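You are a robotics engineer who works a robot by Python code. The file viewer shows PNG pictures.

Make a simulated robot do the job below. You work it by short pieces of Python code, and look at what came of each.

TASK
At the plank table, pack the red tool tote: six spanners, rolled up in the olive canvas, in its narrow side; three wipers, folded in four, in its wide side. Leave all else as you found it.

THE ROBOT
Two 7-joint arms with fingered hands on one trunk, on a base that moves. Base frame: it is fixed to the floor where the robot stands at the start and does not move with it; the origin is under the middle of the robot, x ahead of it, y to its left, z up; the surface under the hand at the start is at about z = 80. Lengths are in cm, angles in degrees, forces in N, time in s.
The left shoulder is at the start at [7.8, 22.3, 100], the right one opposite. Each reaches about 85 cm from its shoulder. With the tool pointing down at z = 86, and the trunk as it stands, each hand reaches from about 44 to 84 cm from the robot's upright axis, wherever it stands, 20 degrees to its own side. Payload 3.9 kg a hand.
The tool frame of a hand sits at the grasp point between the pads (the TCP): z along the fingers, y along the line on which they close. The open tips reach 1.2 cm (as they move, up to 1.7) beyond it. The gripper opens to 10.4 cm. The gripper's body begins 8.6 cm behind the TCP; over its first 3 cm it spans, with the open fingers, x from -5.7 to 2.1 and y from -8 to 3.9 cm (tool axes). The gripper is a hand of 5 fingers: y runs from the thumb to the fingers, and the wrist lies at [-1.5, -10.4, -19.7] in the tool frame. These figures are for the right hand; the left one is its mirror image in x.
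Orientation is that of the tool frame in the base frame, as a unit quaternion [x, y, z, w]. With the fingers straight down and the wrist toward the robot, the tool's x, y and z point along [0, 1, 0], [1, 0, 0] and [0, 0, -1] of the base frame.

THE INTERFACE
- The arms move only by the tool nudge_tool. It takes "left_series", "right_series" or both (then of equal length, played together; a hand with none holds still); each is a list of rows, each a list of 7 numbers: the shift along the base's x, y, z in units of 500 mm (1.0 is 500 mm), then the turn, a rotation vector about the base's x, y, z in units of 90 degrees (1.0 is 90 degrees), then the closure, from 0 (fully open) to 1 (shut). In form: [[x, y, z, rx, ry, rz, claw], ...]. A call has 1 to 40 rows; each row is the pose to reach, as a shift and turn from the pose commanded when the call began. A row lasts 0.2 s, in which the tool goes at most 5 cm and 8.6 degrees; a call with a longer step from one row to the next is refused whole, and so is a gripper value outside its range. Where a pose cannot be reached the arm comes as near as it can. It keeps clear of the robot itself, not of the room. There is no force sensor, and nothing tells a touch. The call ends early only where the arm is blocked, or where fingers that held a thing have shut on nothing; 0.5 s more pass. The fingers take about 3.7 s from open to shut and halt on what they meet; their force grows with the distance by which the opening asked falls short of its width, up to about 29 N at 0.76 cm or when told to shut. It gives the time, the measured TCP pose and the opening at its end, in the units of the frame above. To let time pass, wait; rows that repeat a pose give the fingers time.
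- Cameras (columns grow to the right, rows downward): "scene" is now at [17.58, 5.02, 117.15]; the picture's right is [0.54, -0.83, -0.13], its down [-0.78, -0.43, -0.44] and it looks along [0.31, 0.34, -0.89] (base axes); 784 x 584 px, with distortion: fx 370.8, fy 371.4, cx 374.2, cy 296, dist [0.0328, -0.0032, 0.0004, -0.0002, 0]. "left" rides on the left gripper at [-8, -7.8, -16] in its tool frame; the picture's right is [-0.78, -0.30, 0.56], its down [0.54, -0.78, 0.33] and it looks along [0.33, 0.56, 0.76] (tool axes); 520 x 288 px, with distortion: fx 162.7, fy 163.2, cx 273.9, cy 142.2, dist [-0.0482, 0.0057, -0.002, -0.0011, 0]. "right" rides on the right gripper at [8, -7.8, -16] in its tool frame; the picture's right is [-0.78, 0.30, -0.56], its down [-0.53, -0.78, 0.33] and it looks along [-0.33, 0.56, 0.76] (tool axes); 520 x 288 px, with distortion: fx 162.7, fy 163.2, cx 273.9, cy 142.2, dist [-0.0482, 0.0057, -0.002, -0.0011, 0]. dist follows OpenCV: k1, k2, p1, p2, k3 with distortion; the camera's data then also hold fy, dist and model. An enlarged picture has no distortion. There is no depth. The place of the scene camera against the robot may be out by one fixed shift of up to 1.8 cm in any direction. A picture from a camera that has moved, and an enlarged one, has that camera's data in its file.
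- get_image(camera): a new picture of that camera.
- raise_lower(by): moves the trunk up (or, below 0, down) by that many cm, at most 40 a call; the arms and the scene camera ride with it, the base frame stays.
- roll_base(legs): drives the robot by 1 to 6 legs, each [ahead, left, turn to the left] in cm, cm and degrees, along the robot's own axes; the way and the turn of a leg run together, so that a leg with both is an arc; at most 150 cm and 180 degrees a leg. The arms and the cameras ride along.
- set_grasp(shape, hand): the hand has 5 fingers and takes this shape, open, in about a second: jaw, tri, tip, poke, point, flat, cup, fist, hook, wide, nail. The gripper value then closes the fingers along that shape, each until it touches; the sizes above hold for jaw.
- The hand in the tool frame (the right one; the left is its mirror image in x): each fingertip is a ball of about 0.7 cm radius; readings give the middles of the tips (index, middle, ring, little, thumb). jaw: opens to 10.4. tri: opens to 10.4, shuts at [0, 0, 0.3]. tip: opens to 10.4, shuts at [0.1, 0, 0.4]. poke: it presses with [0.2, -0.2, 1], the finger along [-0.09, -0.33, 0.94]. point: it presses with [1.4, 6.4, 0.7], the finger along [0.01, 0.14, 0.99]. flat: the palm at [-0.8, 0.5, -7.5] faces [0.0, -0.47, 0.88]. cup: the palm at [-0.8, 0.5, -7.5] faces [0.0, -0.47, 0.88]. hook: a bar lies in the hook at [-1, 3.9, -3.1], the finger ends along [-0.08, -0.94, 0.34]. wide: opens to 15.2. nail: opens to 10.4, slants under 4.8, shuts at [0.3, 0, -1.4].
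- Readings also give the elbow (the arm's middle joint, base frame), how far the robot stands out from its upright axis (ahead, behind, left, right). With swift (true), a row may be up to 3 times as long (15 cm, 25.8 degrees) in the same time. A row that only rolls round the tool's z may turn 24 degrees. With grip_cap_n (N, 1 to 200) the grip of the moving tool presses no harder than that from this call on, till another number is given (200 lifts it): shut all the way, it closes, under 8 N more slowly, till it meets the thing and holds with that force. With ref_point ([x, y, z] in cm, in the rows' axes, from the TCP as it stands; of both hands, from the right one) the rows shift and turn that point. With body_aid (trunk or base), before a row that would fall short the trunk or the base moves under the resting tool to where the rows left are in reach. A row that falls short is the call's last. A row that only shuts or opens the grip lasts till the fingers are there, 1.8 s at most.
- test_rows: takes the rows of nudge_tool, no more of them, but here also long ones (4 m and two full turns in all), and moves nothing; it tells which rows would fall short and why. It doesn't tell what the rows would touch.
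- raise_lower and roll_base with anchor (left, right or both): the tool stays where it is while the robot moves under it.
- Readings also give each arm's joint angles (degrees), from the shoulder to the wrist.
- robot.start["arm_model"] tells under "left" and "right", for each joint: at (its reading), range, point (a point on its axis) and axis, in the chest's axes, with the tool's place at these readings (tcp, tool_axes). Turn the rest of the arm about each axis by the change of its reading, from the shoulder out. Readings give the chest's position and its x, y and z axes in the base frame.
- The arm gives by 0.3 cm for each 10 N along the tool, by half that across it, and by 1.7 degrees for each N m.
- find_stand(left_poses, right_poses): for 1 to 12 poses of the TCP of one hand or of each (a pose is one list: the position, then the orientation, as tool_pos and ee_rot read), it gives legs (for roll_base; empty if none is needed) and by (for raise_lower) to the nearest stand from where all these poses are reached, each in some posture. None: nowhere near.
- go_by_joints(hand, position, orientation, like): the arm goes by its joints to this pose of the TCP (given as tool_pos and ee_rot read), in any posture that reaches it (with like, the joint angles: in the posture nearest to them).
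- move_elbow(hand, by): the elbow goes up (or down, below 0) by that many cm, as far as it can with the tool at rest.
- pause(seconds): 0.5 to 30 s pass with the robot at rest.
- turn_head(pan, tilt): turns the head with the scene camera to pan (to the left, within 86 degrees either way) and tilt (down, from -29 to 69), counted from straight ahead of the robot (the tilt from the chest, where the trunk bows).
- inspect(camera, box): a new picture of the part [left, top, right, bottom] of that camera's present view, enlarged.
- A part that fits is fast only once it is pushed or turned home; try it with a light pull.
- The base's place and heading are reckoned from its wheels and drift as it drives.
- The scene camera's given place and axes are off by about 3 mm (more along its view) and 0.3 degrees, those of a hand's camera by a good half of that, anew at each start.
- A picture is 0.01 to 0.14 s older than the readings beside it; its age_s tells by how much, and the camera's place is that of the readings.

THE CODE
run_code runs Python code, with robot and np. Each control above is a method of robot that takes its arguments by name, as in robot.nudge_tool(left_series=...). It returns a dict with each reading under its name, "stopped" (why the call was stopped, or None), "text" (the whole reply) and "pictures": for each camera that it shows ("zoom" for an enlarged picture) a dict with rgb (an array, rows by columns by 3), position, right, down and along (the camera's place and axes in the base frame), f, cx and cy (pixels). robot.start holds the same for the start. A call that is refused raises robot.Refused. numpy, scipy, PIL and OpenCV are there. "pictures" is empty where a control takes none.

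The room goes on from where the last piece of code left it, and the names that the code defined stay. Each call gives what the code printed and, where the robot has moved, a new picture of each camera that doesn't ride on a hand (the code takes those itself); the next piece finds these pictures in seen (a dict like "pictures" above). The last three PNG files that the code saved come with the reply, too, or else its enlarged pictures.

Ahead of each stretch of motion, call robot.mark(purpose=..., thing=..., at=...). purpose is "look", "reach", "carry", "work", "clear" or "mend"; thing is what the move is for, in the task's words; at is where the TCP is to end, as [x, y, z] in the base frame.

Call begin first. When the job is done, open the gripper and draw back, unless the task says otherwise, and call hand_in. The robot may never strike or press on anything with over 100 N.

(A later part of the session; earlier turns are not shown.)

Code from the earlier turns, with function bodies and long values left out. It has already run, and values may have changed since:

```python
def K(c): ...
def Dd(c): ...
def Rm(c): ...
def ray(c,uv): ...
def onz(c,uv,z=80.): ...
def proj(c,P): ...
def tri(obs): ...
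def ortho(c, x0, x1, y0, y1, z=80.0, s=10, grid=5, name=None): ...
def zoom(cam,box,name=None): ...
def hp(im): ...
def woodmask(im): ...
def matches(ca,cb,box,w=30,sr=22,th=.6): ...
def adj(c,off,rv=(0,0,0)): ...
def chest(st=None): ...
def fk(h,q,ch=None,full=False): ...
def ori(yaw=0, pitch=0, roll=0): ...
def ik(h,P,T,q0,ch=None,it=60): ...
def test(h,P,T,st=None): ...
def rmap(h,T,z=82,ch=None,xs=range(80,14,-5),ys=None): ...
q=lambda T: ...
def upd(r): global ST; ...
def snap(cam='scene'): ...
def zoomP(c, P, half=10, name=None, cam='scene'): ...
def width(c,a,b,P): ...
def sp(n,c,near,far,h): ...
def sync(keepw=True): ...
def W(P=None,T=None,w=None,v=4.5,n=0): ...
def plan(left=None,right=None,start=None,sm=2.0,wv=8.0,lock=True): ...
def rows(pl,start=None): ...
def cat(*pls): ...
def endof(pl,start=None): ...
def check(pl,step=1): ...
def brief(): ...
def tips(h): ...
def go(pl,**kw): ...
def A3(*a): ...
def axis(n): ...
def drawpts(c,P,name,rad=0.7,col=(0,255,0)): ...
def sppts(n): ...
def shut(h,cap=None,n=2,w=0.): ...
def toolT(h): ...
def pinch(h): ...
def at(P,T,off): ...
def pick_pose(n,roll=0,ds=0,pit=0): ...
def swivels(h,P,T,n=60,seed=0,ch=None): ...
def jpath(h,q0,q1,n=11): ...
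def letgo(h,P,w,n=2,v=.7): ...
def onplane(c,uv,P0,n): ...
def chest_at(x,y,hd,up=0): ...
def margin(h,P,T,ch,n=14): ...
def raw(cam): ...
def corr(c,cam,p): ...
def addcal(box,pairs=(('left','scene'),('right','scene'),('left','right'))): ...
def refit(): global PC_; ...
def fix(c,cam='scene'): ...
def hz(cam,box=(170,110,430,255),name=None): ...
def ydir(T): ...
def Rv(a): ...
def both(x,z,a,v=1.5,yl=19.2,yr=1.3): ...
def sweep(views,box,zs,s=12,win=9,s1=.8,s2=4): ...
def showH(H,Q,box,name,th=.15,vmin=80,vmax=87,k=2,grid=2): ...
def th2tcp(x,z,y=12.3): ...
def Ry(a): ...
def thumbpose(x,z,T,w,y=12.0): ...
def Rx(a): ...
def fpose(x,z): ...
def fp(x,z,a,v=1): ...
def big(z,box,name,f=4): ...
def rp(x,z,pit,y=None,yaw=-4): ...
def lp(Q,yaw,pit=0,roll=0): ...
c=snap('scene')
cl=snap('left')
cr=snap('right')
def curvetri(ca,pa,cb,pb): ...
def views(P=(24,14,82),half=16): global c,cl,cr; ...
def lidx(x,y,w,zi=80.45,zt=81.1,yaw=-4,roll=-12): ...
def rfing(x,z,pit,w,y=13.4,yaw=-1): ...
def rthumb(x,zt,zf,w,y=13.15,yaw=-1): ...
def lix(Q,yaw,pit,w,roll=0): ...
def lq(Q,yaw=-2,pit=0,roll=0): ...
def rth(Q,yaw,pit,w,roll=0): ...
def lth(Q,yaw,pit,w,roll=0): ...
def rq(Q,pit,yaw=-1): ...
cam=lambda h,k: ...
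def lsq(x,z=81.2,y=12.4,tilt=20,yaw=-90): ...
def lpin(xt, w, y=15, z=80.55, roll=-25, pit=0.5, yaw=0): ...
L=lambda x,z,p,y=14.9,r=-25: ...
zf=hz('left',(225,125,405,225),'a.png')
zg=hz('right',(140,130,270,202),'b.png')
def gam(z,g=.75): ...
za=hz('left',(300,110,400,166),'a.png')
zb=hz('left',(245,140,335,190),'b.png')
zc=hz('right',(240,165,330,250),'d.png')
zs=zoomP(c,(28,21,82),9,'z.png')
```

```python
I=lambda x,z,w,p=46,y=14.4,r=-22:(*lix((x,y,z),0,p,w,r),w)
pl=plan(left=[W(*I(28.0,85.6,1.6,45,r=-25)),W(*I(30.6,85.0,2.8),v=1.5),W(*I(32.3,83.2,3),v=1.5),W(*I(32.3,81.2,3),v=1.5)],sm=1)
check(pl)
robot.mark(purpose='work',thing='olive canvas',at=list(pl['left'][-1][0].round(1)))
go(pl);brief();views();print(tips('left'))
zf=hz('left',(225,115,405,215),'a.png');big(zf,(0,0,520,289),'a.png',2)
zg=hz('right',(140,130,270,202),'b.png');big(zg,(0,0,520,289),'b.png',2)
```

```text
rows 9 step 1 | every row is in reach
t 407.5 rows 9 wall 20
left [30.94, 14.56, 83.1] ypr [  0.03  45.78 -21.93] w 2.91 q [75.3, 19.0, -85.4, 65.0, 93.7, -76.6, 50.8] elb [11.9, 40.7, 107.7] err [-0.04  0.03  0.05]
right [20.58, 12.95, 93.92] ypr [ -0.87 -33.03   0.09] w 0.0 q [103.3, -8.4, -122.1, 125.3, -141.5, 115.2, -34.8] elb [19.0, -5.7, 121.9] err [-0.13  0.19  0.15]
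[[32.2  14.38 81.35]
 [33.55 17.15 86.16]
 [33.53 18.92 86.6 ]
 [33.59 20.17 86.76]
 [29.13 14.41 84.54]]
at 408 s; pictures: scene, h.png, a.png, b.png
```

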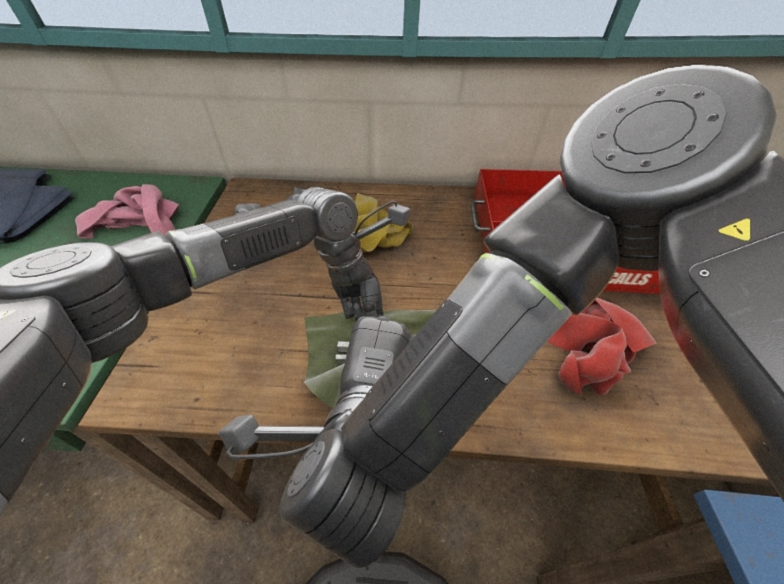

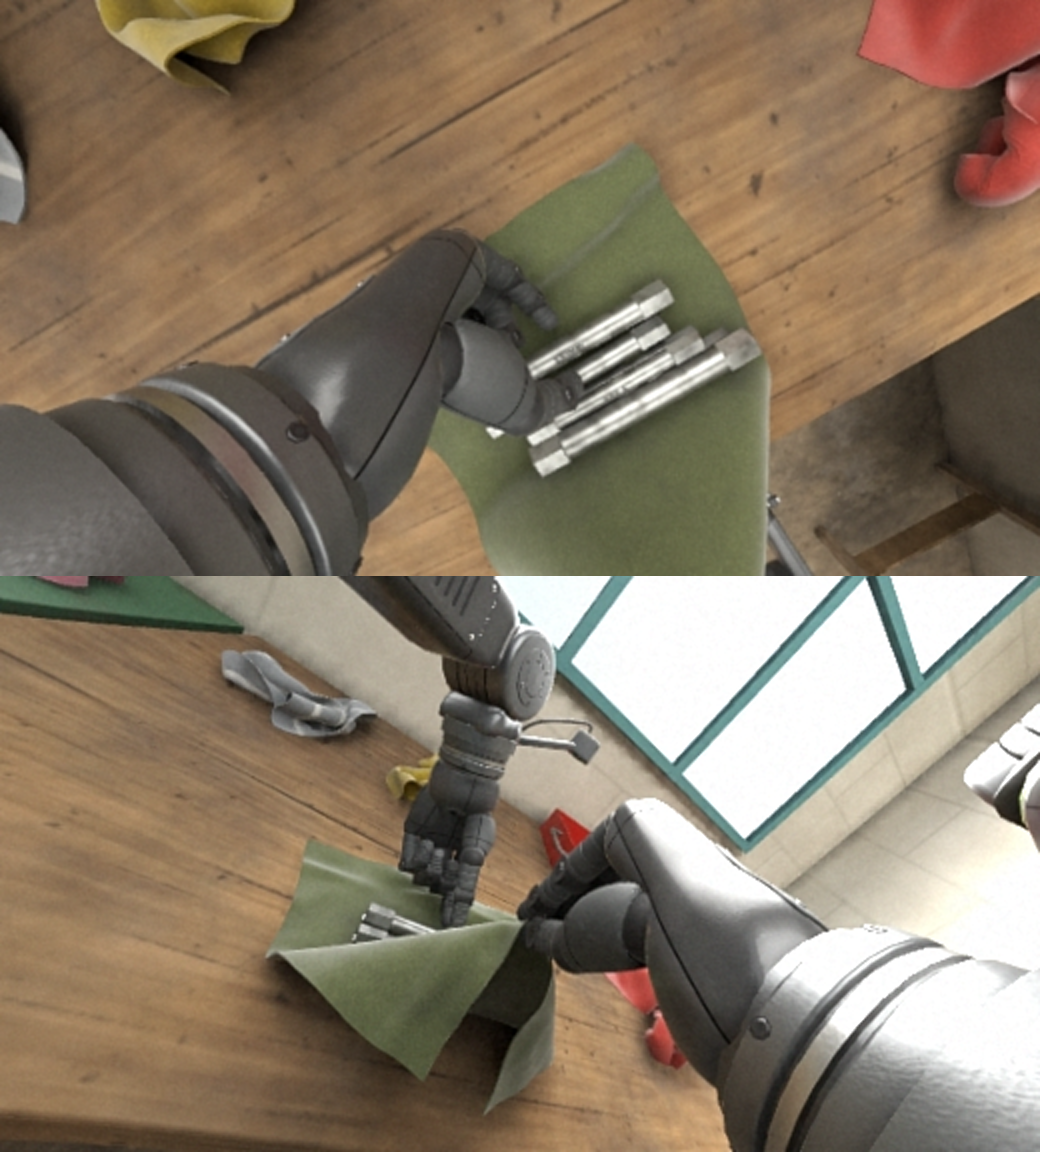

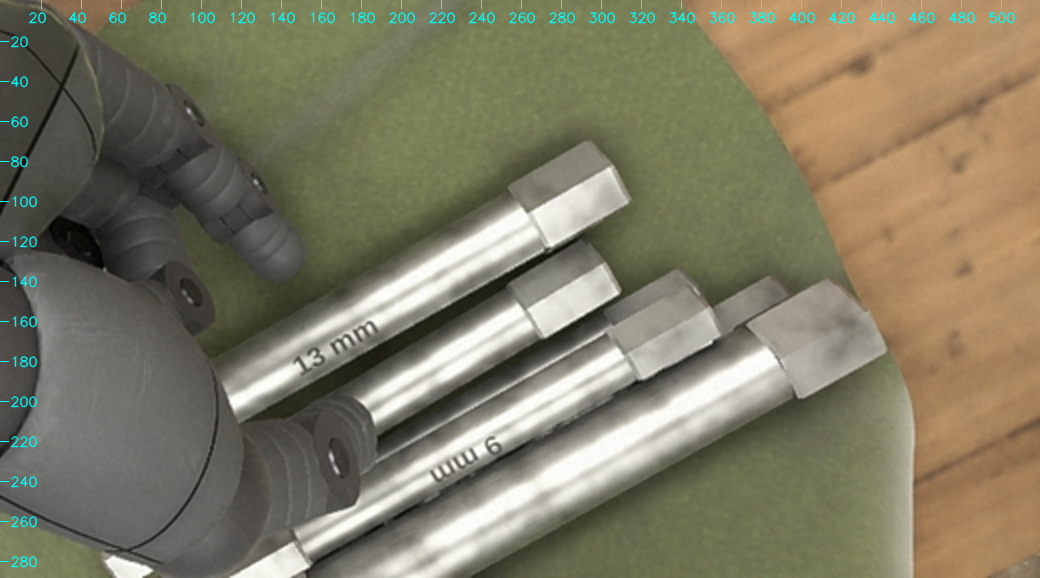

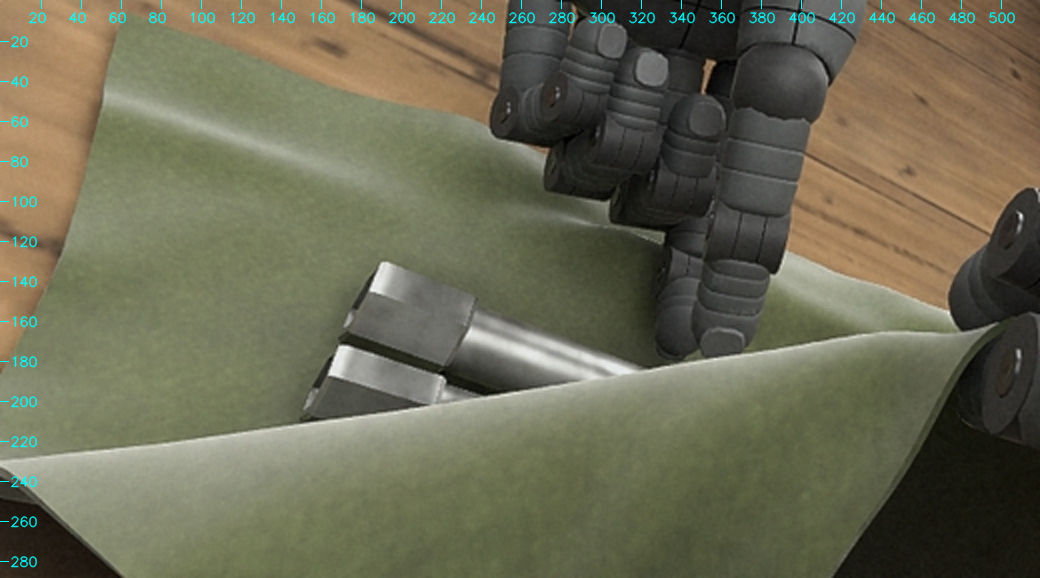

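```python
ortho(cl,16,44,-4,28,z=80.2,s=24,grid=2,name='o.png')
ortho(c,16,46,10,32,z=80.2,s=24,grid=2,name='o2.png')
for nm,uv,zz in [('C r',(303,86),81.1),('C l',(115,200),81.1),('A r',(300,133),81.0),('D r',(349,152),82.2),('E r',(428,158),83.4),('E m',(250,268),83.4)]:
    print(nm,onz(zf,uv,zz).round(1))
```

```text
C r [30.7  6.7 81.1]
C l [28.8 16.9 81.1]
A r [28.5  7.5 81. ]
D r [27.3  6.  82.2]
E r [26.4  3.3 83.4]
E m [24.5 12.1 83.4]
at 408 s; pictures: o.png, o2.png
```

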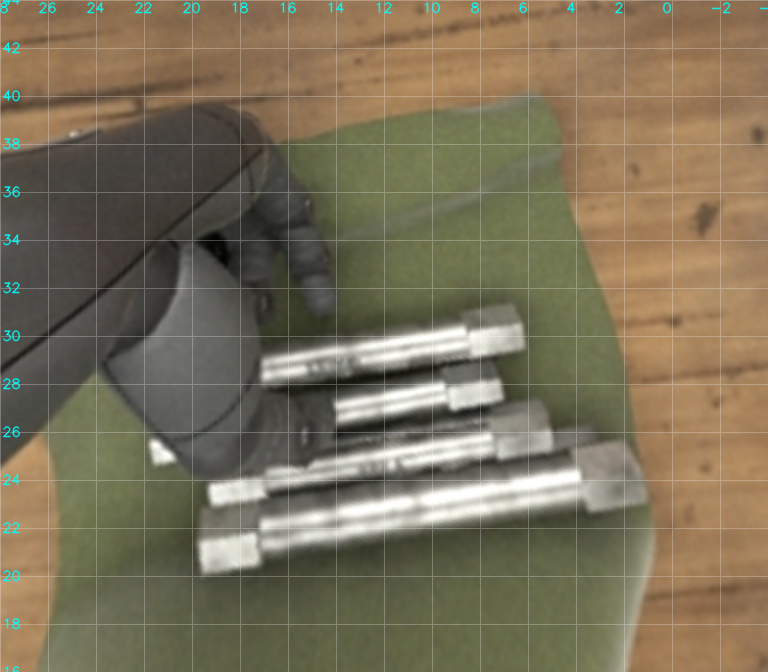

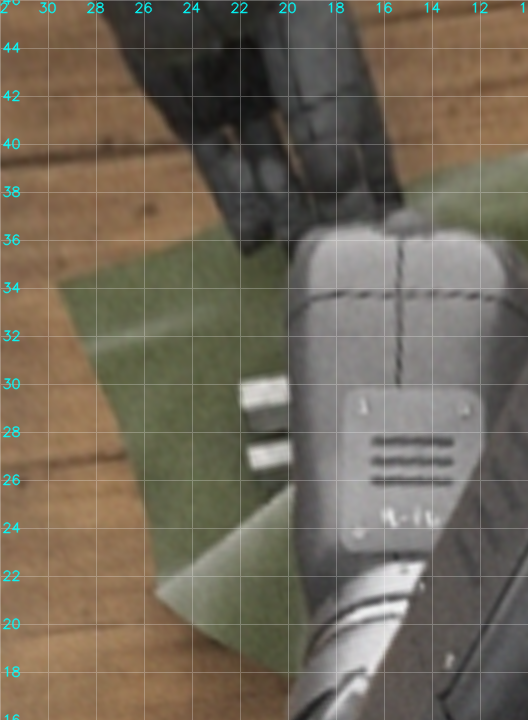

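```python
I=lambda x,z,w,p=46,y=14.4,r=-22:(*lix((x,y,z),0,p,w,r),w)
Pq,Tq=lsq(37.25,80.5,15.7,0,-77)
Pr,Tr=rq((19.3,13,92.5),-33)
pl1=plan(left=[W(*I(30.9,81.1,4.5),v=1.),W(*I(28.6,81.1,5.5),v=.6)],right=[W(n=1),W(Pr,Tr)],sm=1)
s=endof(pl1)
pl2=plan(left=[W(*I(31,82.5,6,42),v=1.5),W((35,16,85),ori(-35,22,-12),6),W(Pq+A3(0,0,1.8),Tq,6)],right=[W(n=1)]*3,start=s,sm=1.5)
pl=cat(pl1,pl2);check(pl)
robot.mark(purpose='work',thing='spanners',at=list(pl1['left'][-1][0].round(1)))
go(pl1)
robot.mark(purpose='reach',thing='olive canvas',at=list(Pq.round(1)))
go(pl2);brief();views();print(tips('left'))
ortho(cl,16,44,-4,32,z=80.2,s=24,grid=2,name='o.png');
```

```text
rows 25 step 1 | every row is in reach
t 409.8 rows 9 wall 20
t 413.4 rows 16 wall 28
left [37.26, 15.72, 82.76] ypr [-77.03  -0.33  -0.15] w 5.85 q [69.9, 21.4, -76.0, 65.0, 97.0, -59.7, -50.8] elb [10.5, 41.9, 105.5] err [0.01 0.02 0.13]
right [19.22, 12.95, 93.09] ypr [ -0.87 -33.03   0.09] w 0.0 q [104.5, -12.4, -124.4, 125.6, -138.1, 114.9, -29.4] elb [18.1, -3.6, 122.5] err [-0.09  0.19  0.12]
[[38.07 12.13 82.43]
 [38.07 16.31 87.44]
 [39.49 16.98 88.36]
 [40.54 17.3  88.98]
 [36.43 19.3  82.42]]
at 413 s; pictures: scene, h.png, o.png
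```

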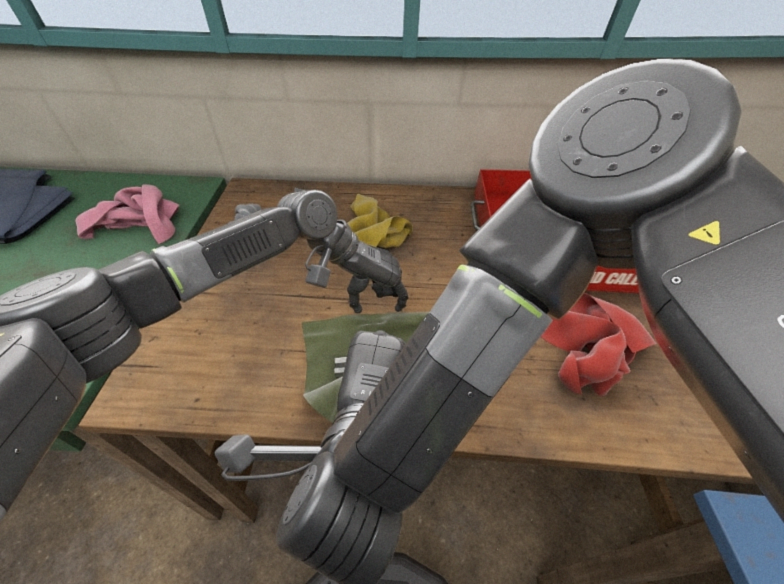

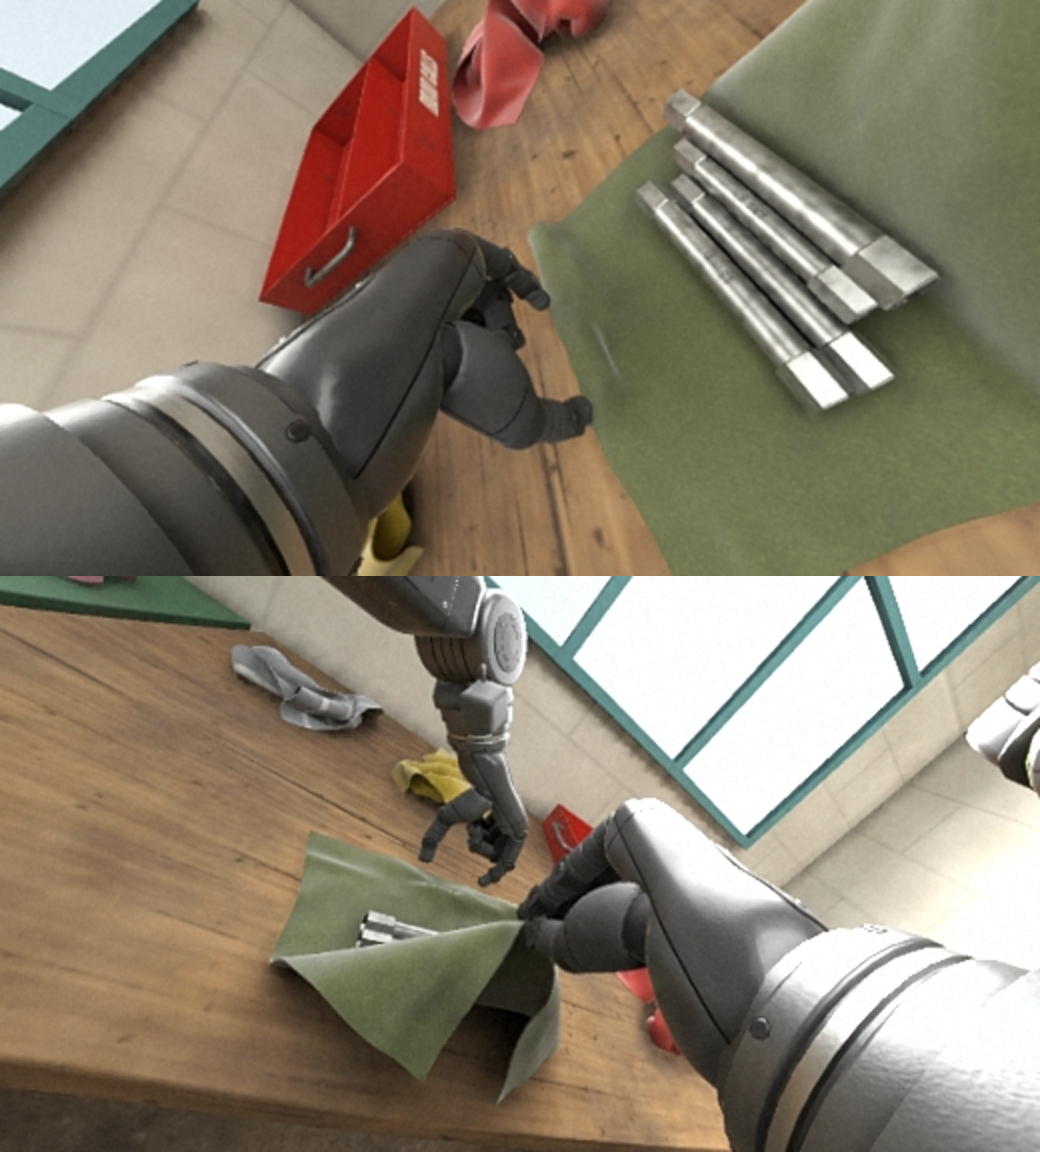

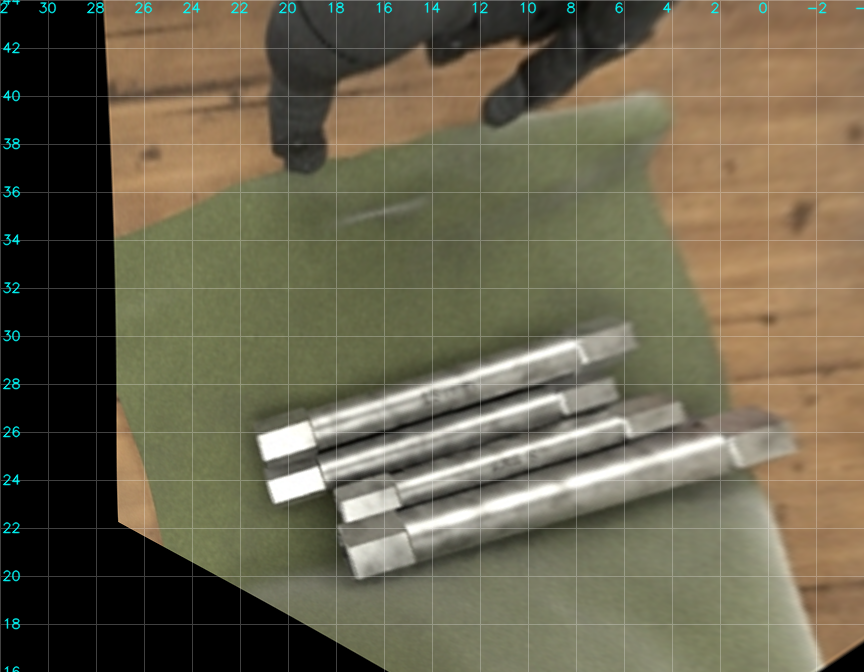

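```python
nv=A3(np.cos(np.radians(14)),np.sin(np.radians(14)),0)
Q0=A3(36.85,15.6,80.5)
LS=lambda Q,tilt=0,yaw=-77:lsq(Q[0],Q[2],Q[1],tilt,yaw)
pl=plan(left=[W(*LS(Q0),6,v=1.)],sm=1)
ws=list(np.linspace(6,0,12)[1:])+[0.]
pl2={'left':[[*LS(Q0-nv*1.4*(1-w/6)),w] for w in ws]}
robot.mark(purpose='work',thing='olive canvas',at=list(pl2['left'][-1][0].round(1)))
go(cat(pl,pl2),grip_cap_n=20);shut('left',None,1);brief();print(tips('left'));views()
zf=hz('left',(225,105,405,235),'a.png');big(zf,(0,0,520,289),'a.png',2)
```

```text
t 416.9 rows 15 wall 30
t 417.6 rows 1 wall 6
left [35.45, 15.26, 81.09] ypr [-76.79  -0.32  -0.27] w 0.94 q [67.5, 23.1, -76.6, 69.3, 94.8, -57.4, -48.3] elb [9.6, 42.7, 104.4] err [-0.04 -0.    0.26]
right [19.2, 12.94, 93.11] ypr [ -0.81 -33.13   0.16] w 0.0 q [104.5, -12.3, -124.5, 125.6, -138.1, 114.9, -29.4] elb [18.1, -3.7, 122.5] err [-0.11  0.18  0.14]
[[35.53 14.43 80.94]
 [36.24 15.68 87.04]
 [37.82 16.21 87.66]
 [38.96 16.74 88.15]
 [35.58 15.81 81.04]]
at 418 s; pictures: scene, h.png, a.png
```

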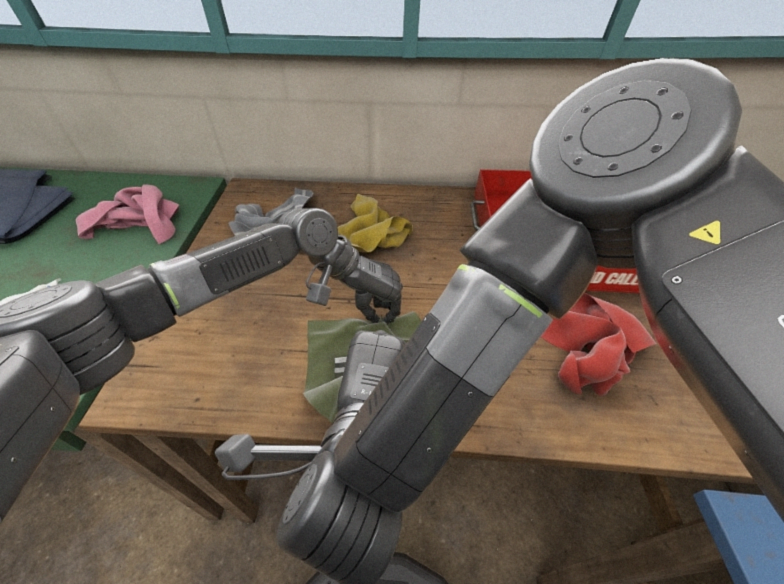

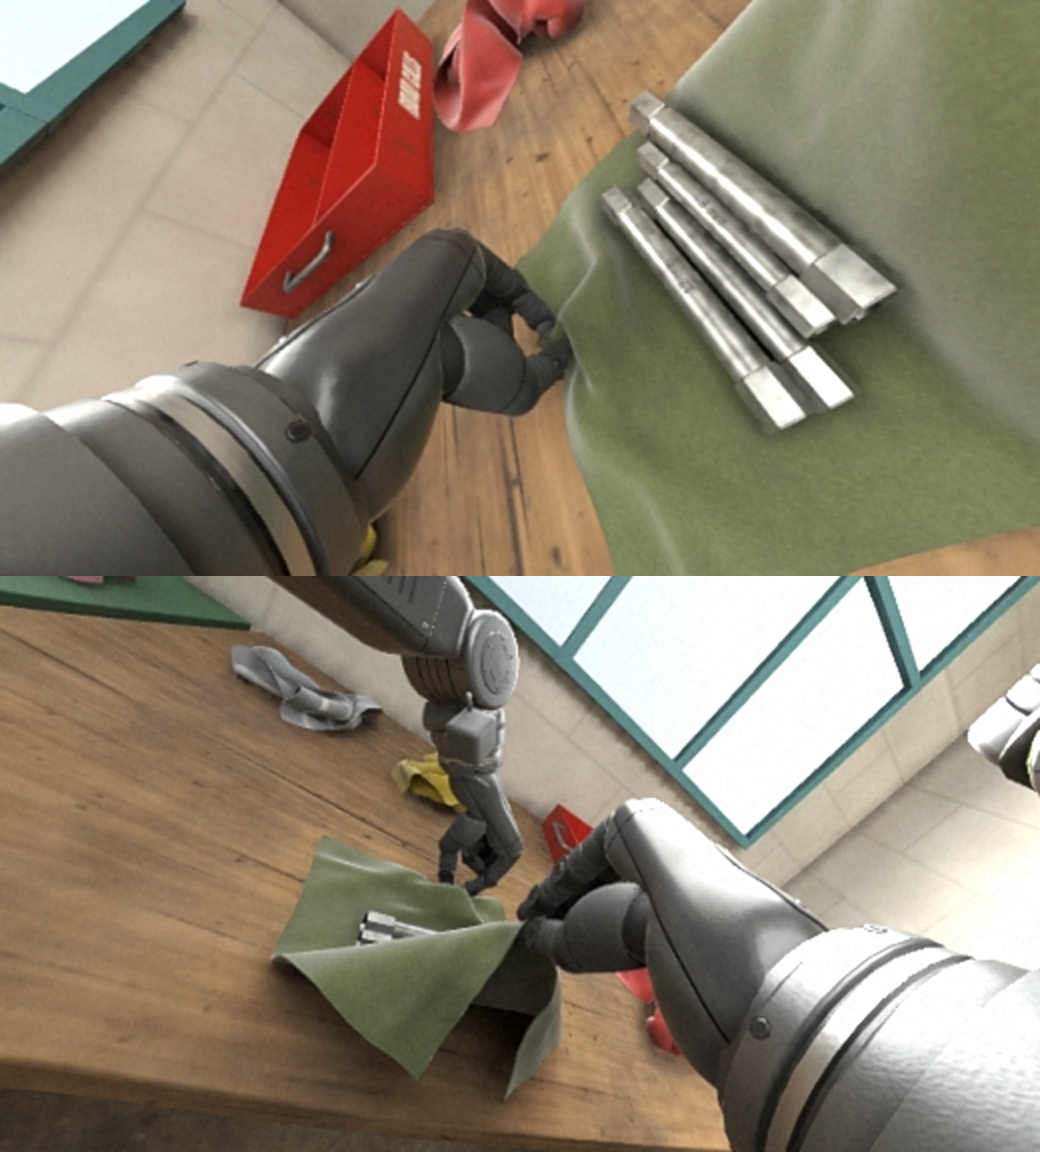

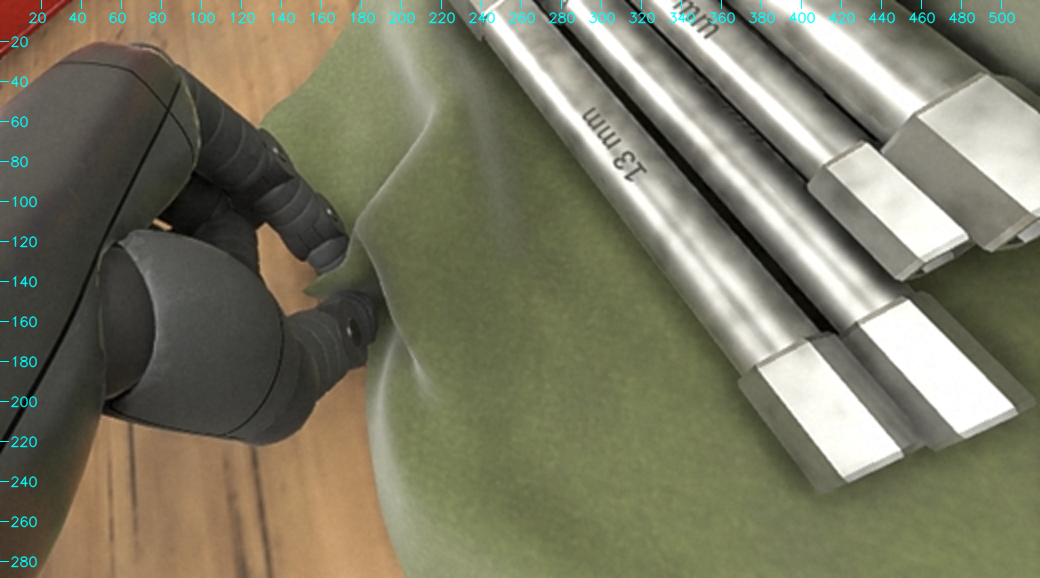

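```python
O=A3(27.5,13.5,0);tv=A3(-nv[1],nv[0],0)
UZ=lambda u,z,v=0:O+nv*u+tv*v+A3(0,0,z)
Pr,Tr=rq((18.3,12.8,92.1),-33)
pl=plan(left=[W(*LS(UZ(6.9,84.3)),v=1.5),W(*LS(UZ(4,87.2),0,-78),v=1.5),W(*LS(UZ(.5,88.1,.3),0,-80),v=1.5),W(*LS(UZ(-2.3,87.3,.6),3,-83),v=1.2),W(*LS(UZ(-4.4,85.9,.8),5,-85),v=1.)],
        right=[W(n=1),W(n=1),W(n=1),W(Pr,Tr),W(n=1)],sm=1.5)
check(pl);print(cam('left',pl['left'][-1]),cam('right',pl['right'][-1]))
robot.mark(purpose='work',thing='olive canvas',at=list(pl['left'][-1][0].round(1)))
go(pl);brief();views()
zg=hz('right',(130,120,290,210),'b.png');big(zg,(0,0,520,289),'b.png',2)
```

```text
rows 15 step 1 | every row is in reach
[ 15.84  20.41 102.87] [  3.19  20.82 101.74]
t 420.9 rows 15 wall 29
left [23.09, 13.25, 86.31] ypr [-84.83  -0.12  -5.05] w 0.81 q [69.9, 33.9, -79.3, 99.3, 94.6, -60.8, -32.6] elb [7.0, 48.0, 106.2] err [0.02 0.04 0.08]
right [18.22, 12.77, 92.69] ypr [ -0.87 -33.03   0.09] w 0.0 q [105.4, -14.5, -125.1, 126.5, -135.8, 115.3, -26.2] elb [17.6, -2.5, 122.6] err [-0.09  0.21  0.12]
at 421 s; pictures: scene, h.png, b.png
```

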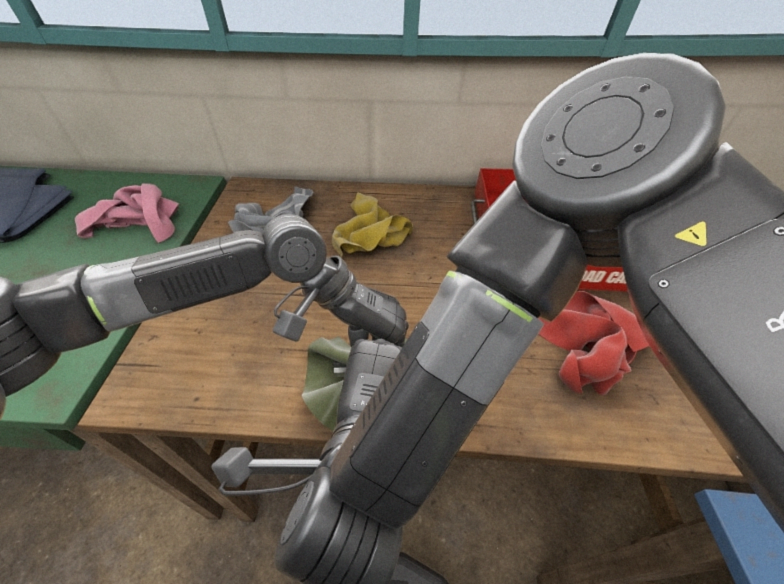

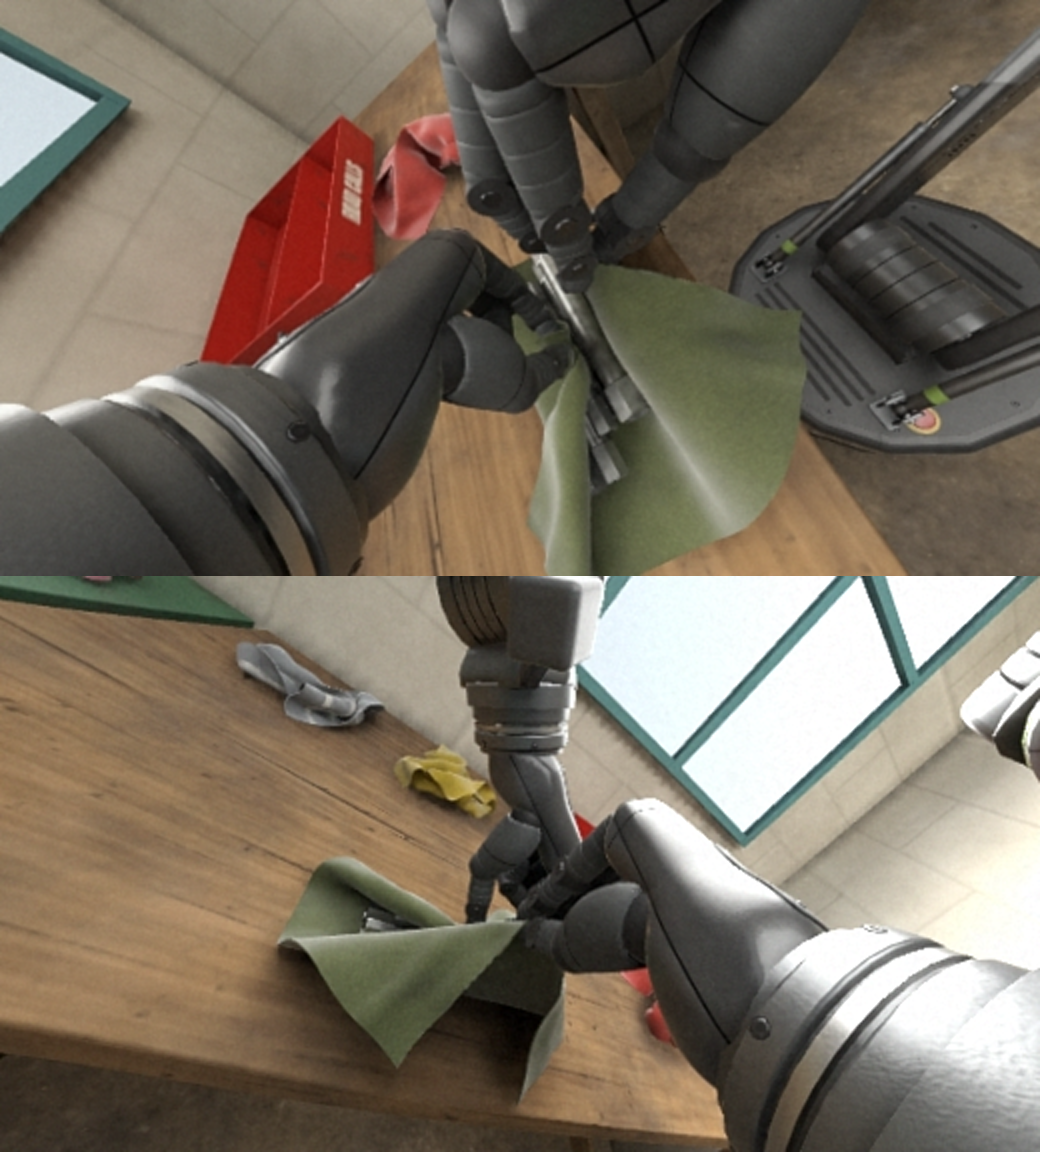

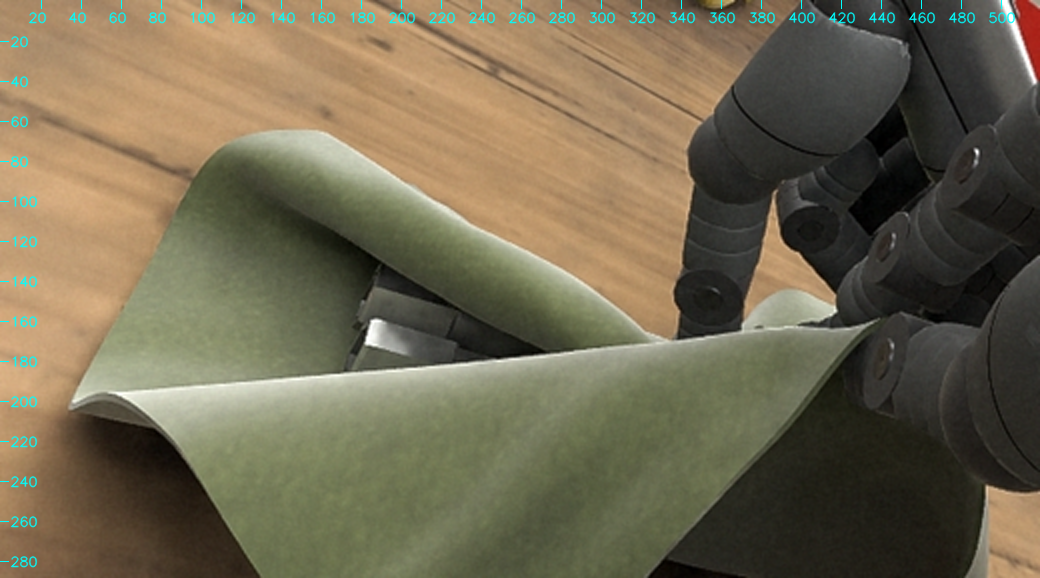

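```python
zf=hz('left',(215,115,375,288),'a.png');print(zf['rgb'].shape);big(zf,(0,0,zf['rgb'].shape[1],zf['rgb'].shape[0]),'a.png',2)
zs=zoomP(c,(26,19,83),10,'z.png')
zh=hz('left',(235,120,335,200),'d.png');big(zh,(0,0,zh['rgb'].shape[1],zh['rgb'].shape[0]),'d.png',2)
```

```text
(289, 520, 3)
at 423 s; pictures: a.png, z.png, d.png
```

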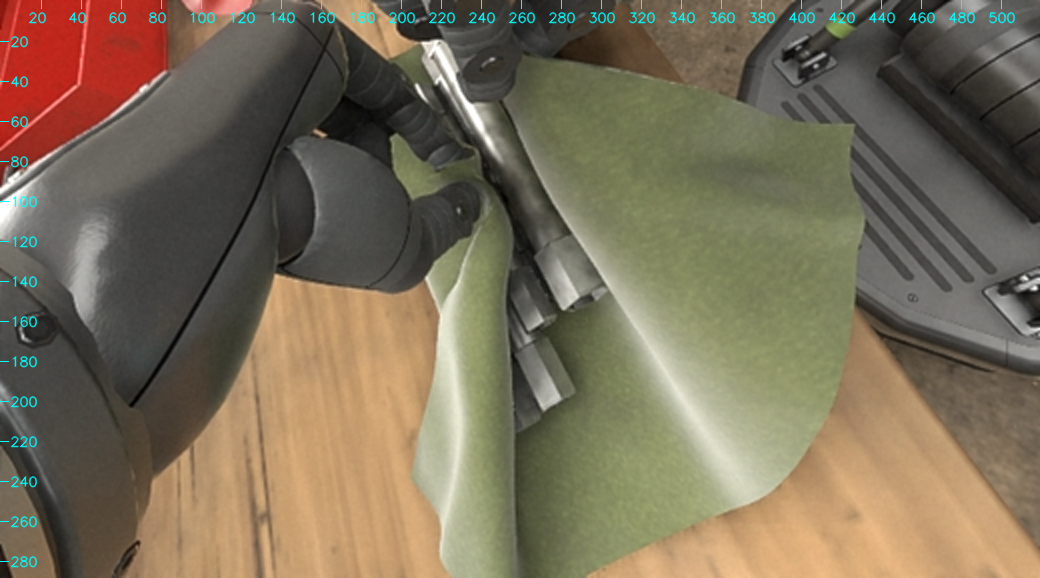

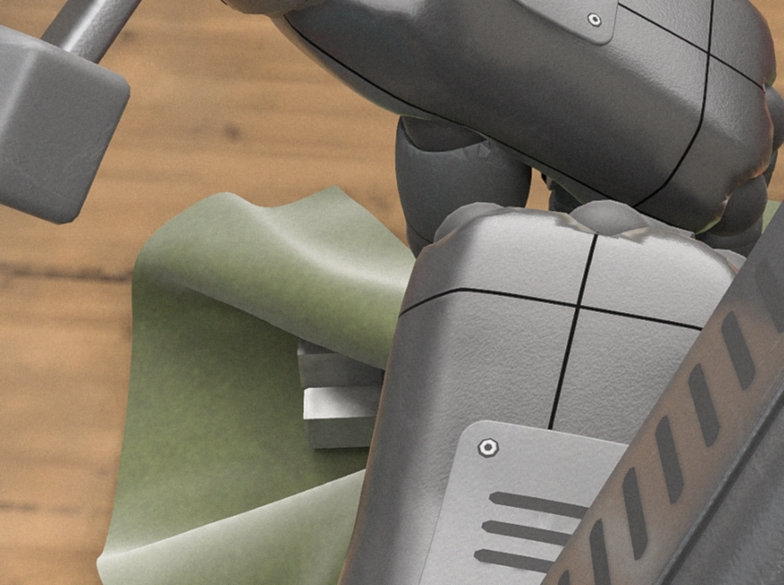

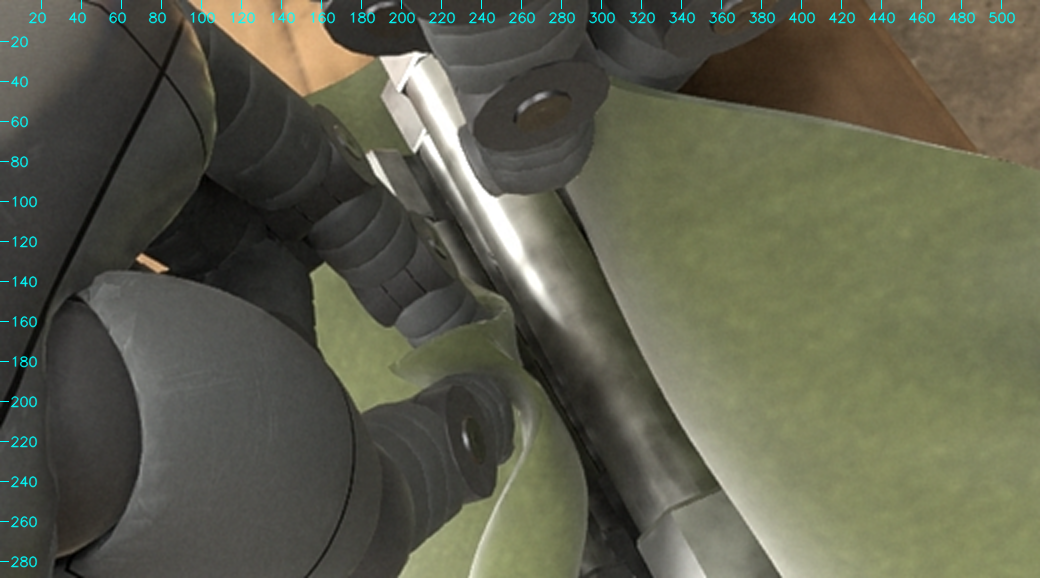

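```python
RQ=lambda u,z,v=1.7,p=-33,yaw=-1:rq(UZ(u,z,v),p,yaw)
pl=plan(left=[W(*LS(UZ(-1.8,87.7,.6),3,-82),v=1.3),W(*LS(UZ(2.5,90.8,.5),2,-80),v=1.2),W(*LS(UZ(8,94.9,.5),0,-80),v=.9)],
        right=[W(*RQ(-8.2,92.4)),W(*RQ(-7,92.7)),W(*RQ(-1,89.3,2))],sm=1.5)
check(pl)
robot.mark(purpose='work',thing='olive canvas',at=list(pl['left'][-1][0].round(1)))
go(pl);brief();views()
zs=zoomP(c,(30,19,84),12,'z.png')
```

```text
rows 16 step 1 | every row is in reach
t 426.2 rows 16 wall 34
left [35.06, 15.94, 95.27] ypr [-80.24  -0.32  -0.26] w 0.79 q [80.5, 26.6, -73.3, 77.3, 101.0, -69.6, -41.5] elb [10.8, 44.8, 111.1] err [-0.08  0.02  0.04]
right [25.93, 15.14, 89.89] ypr [ -0.87 -33.03   0.09] w 0.0 q [91.1, -2.2, -120.2, 112.9, -157.8, 110.2, -49.6] elb [20.3, -9.0, 115.0] err [-0.12  0.18  0.12]
at 427 s; pictures: scene, h.png, z.png
```

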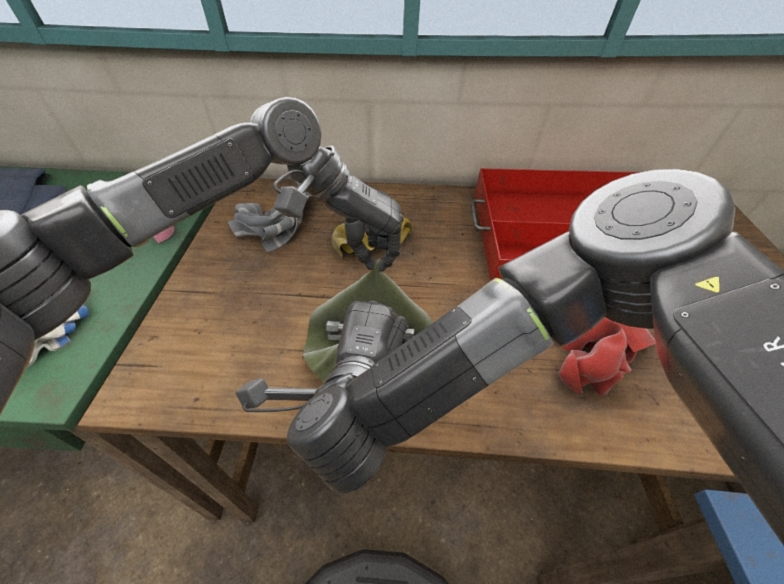

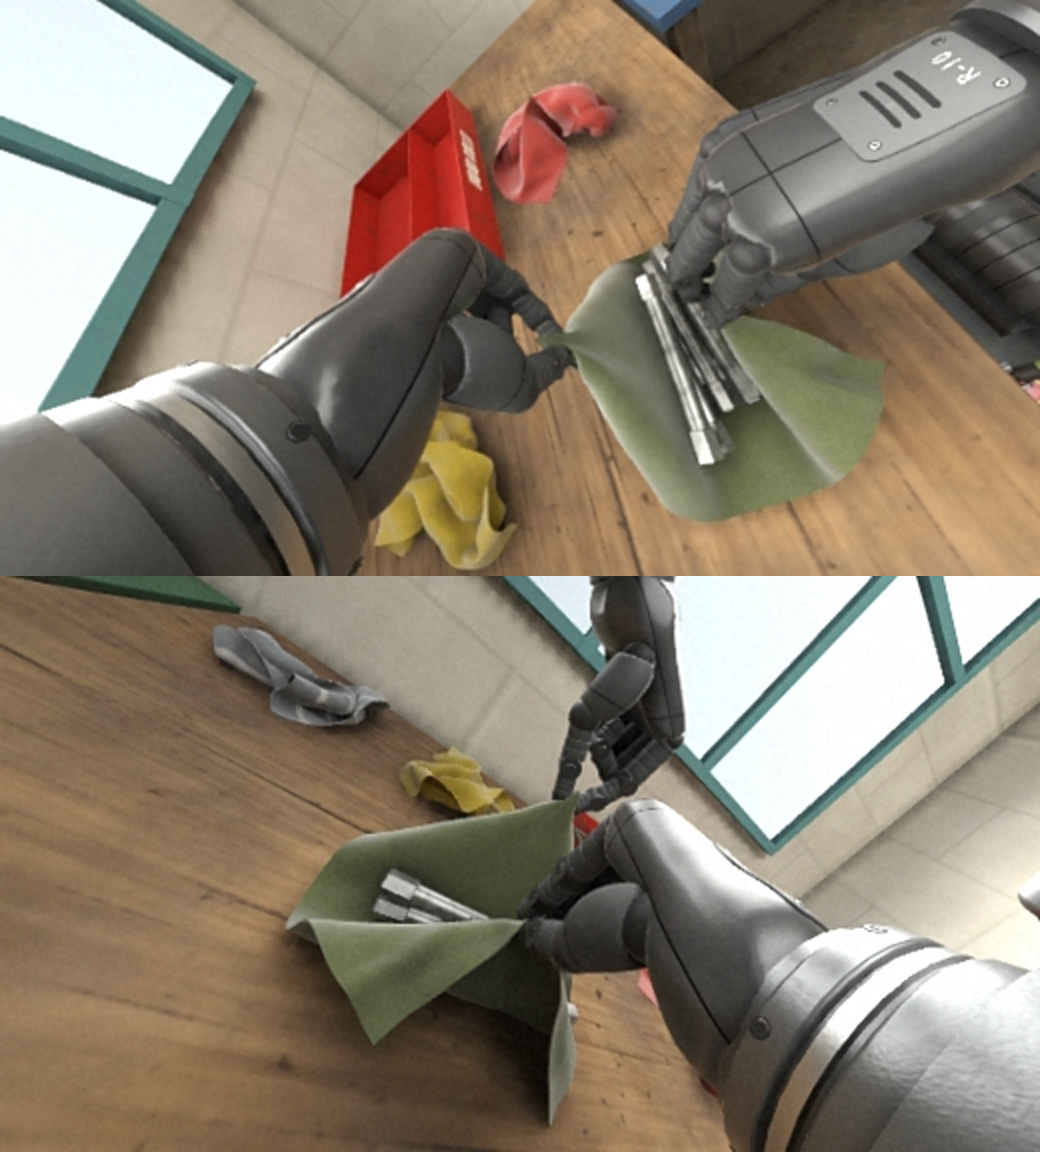

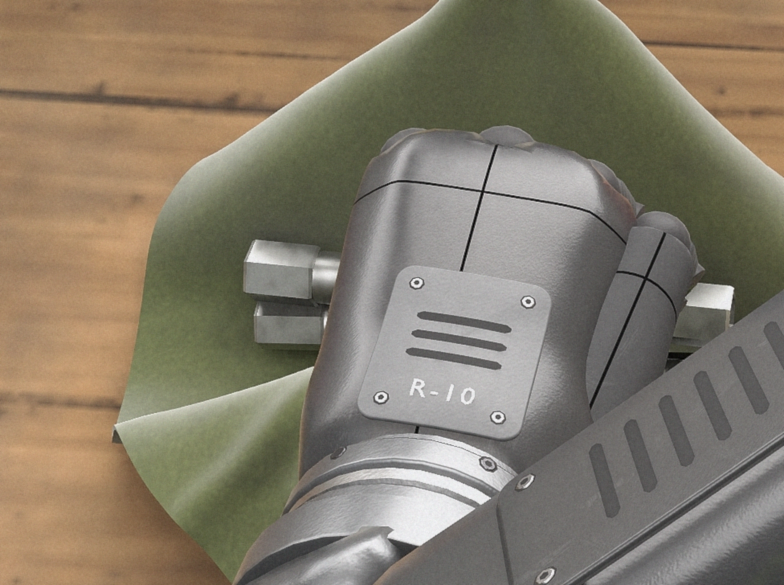

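```python
zf=hz('left',(275,105,415,265),'a.png');print(zf['rgb'].shape)
za=hz('left',(300,110,400,166),'a.png');big(za,(0,0,520,289),'a.png',2)
zb=hz('left',(310,180,410,236),'b.png');big(zb,(0,0,520,289),'b.png',2)
zg=hz('right',(130,110,330,280),'d.png');big(zg,(0,0,zg['rgb'].shape[1],zg['rgb'].shape[0]),'d.png',2)
print(cl['position'],cr['position'])
```

```text
(289, 520, 3)
[ 25.91  22.33 111.27] [10.62 23.28 99.17]
at 427 s; pictures: a.png, b.png, d.png
```

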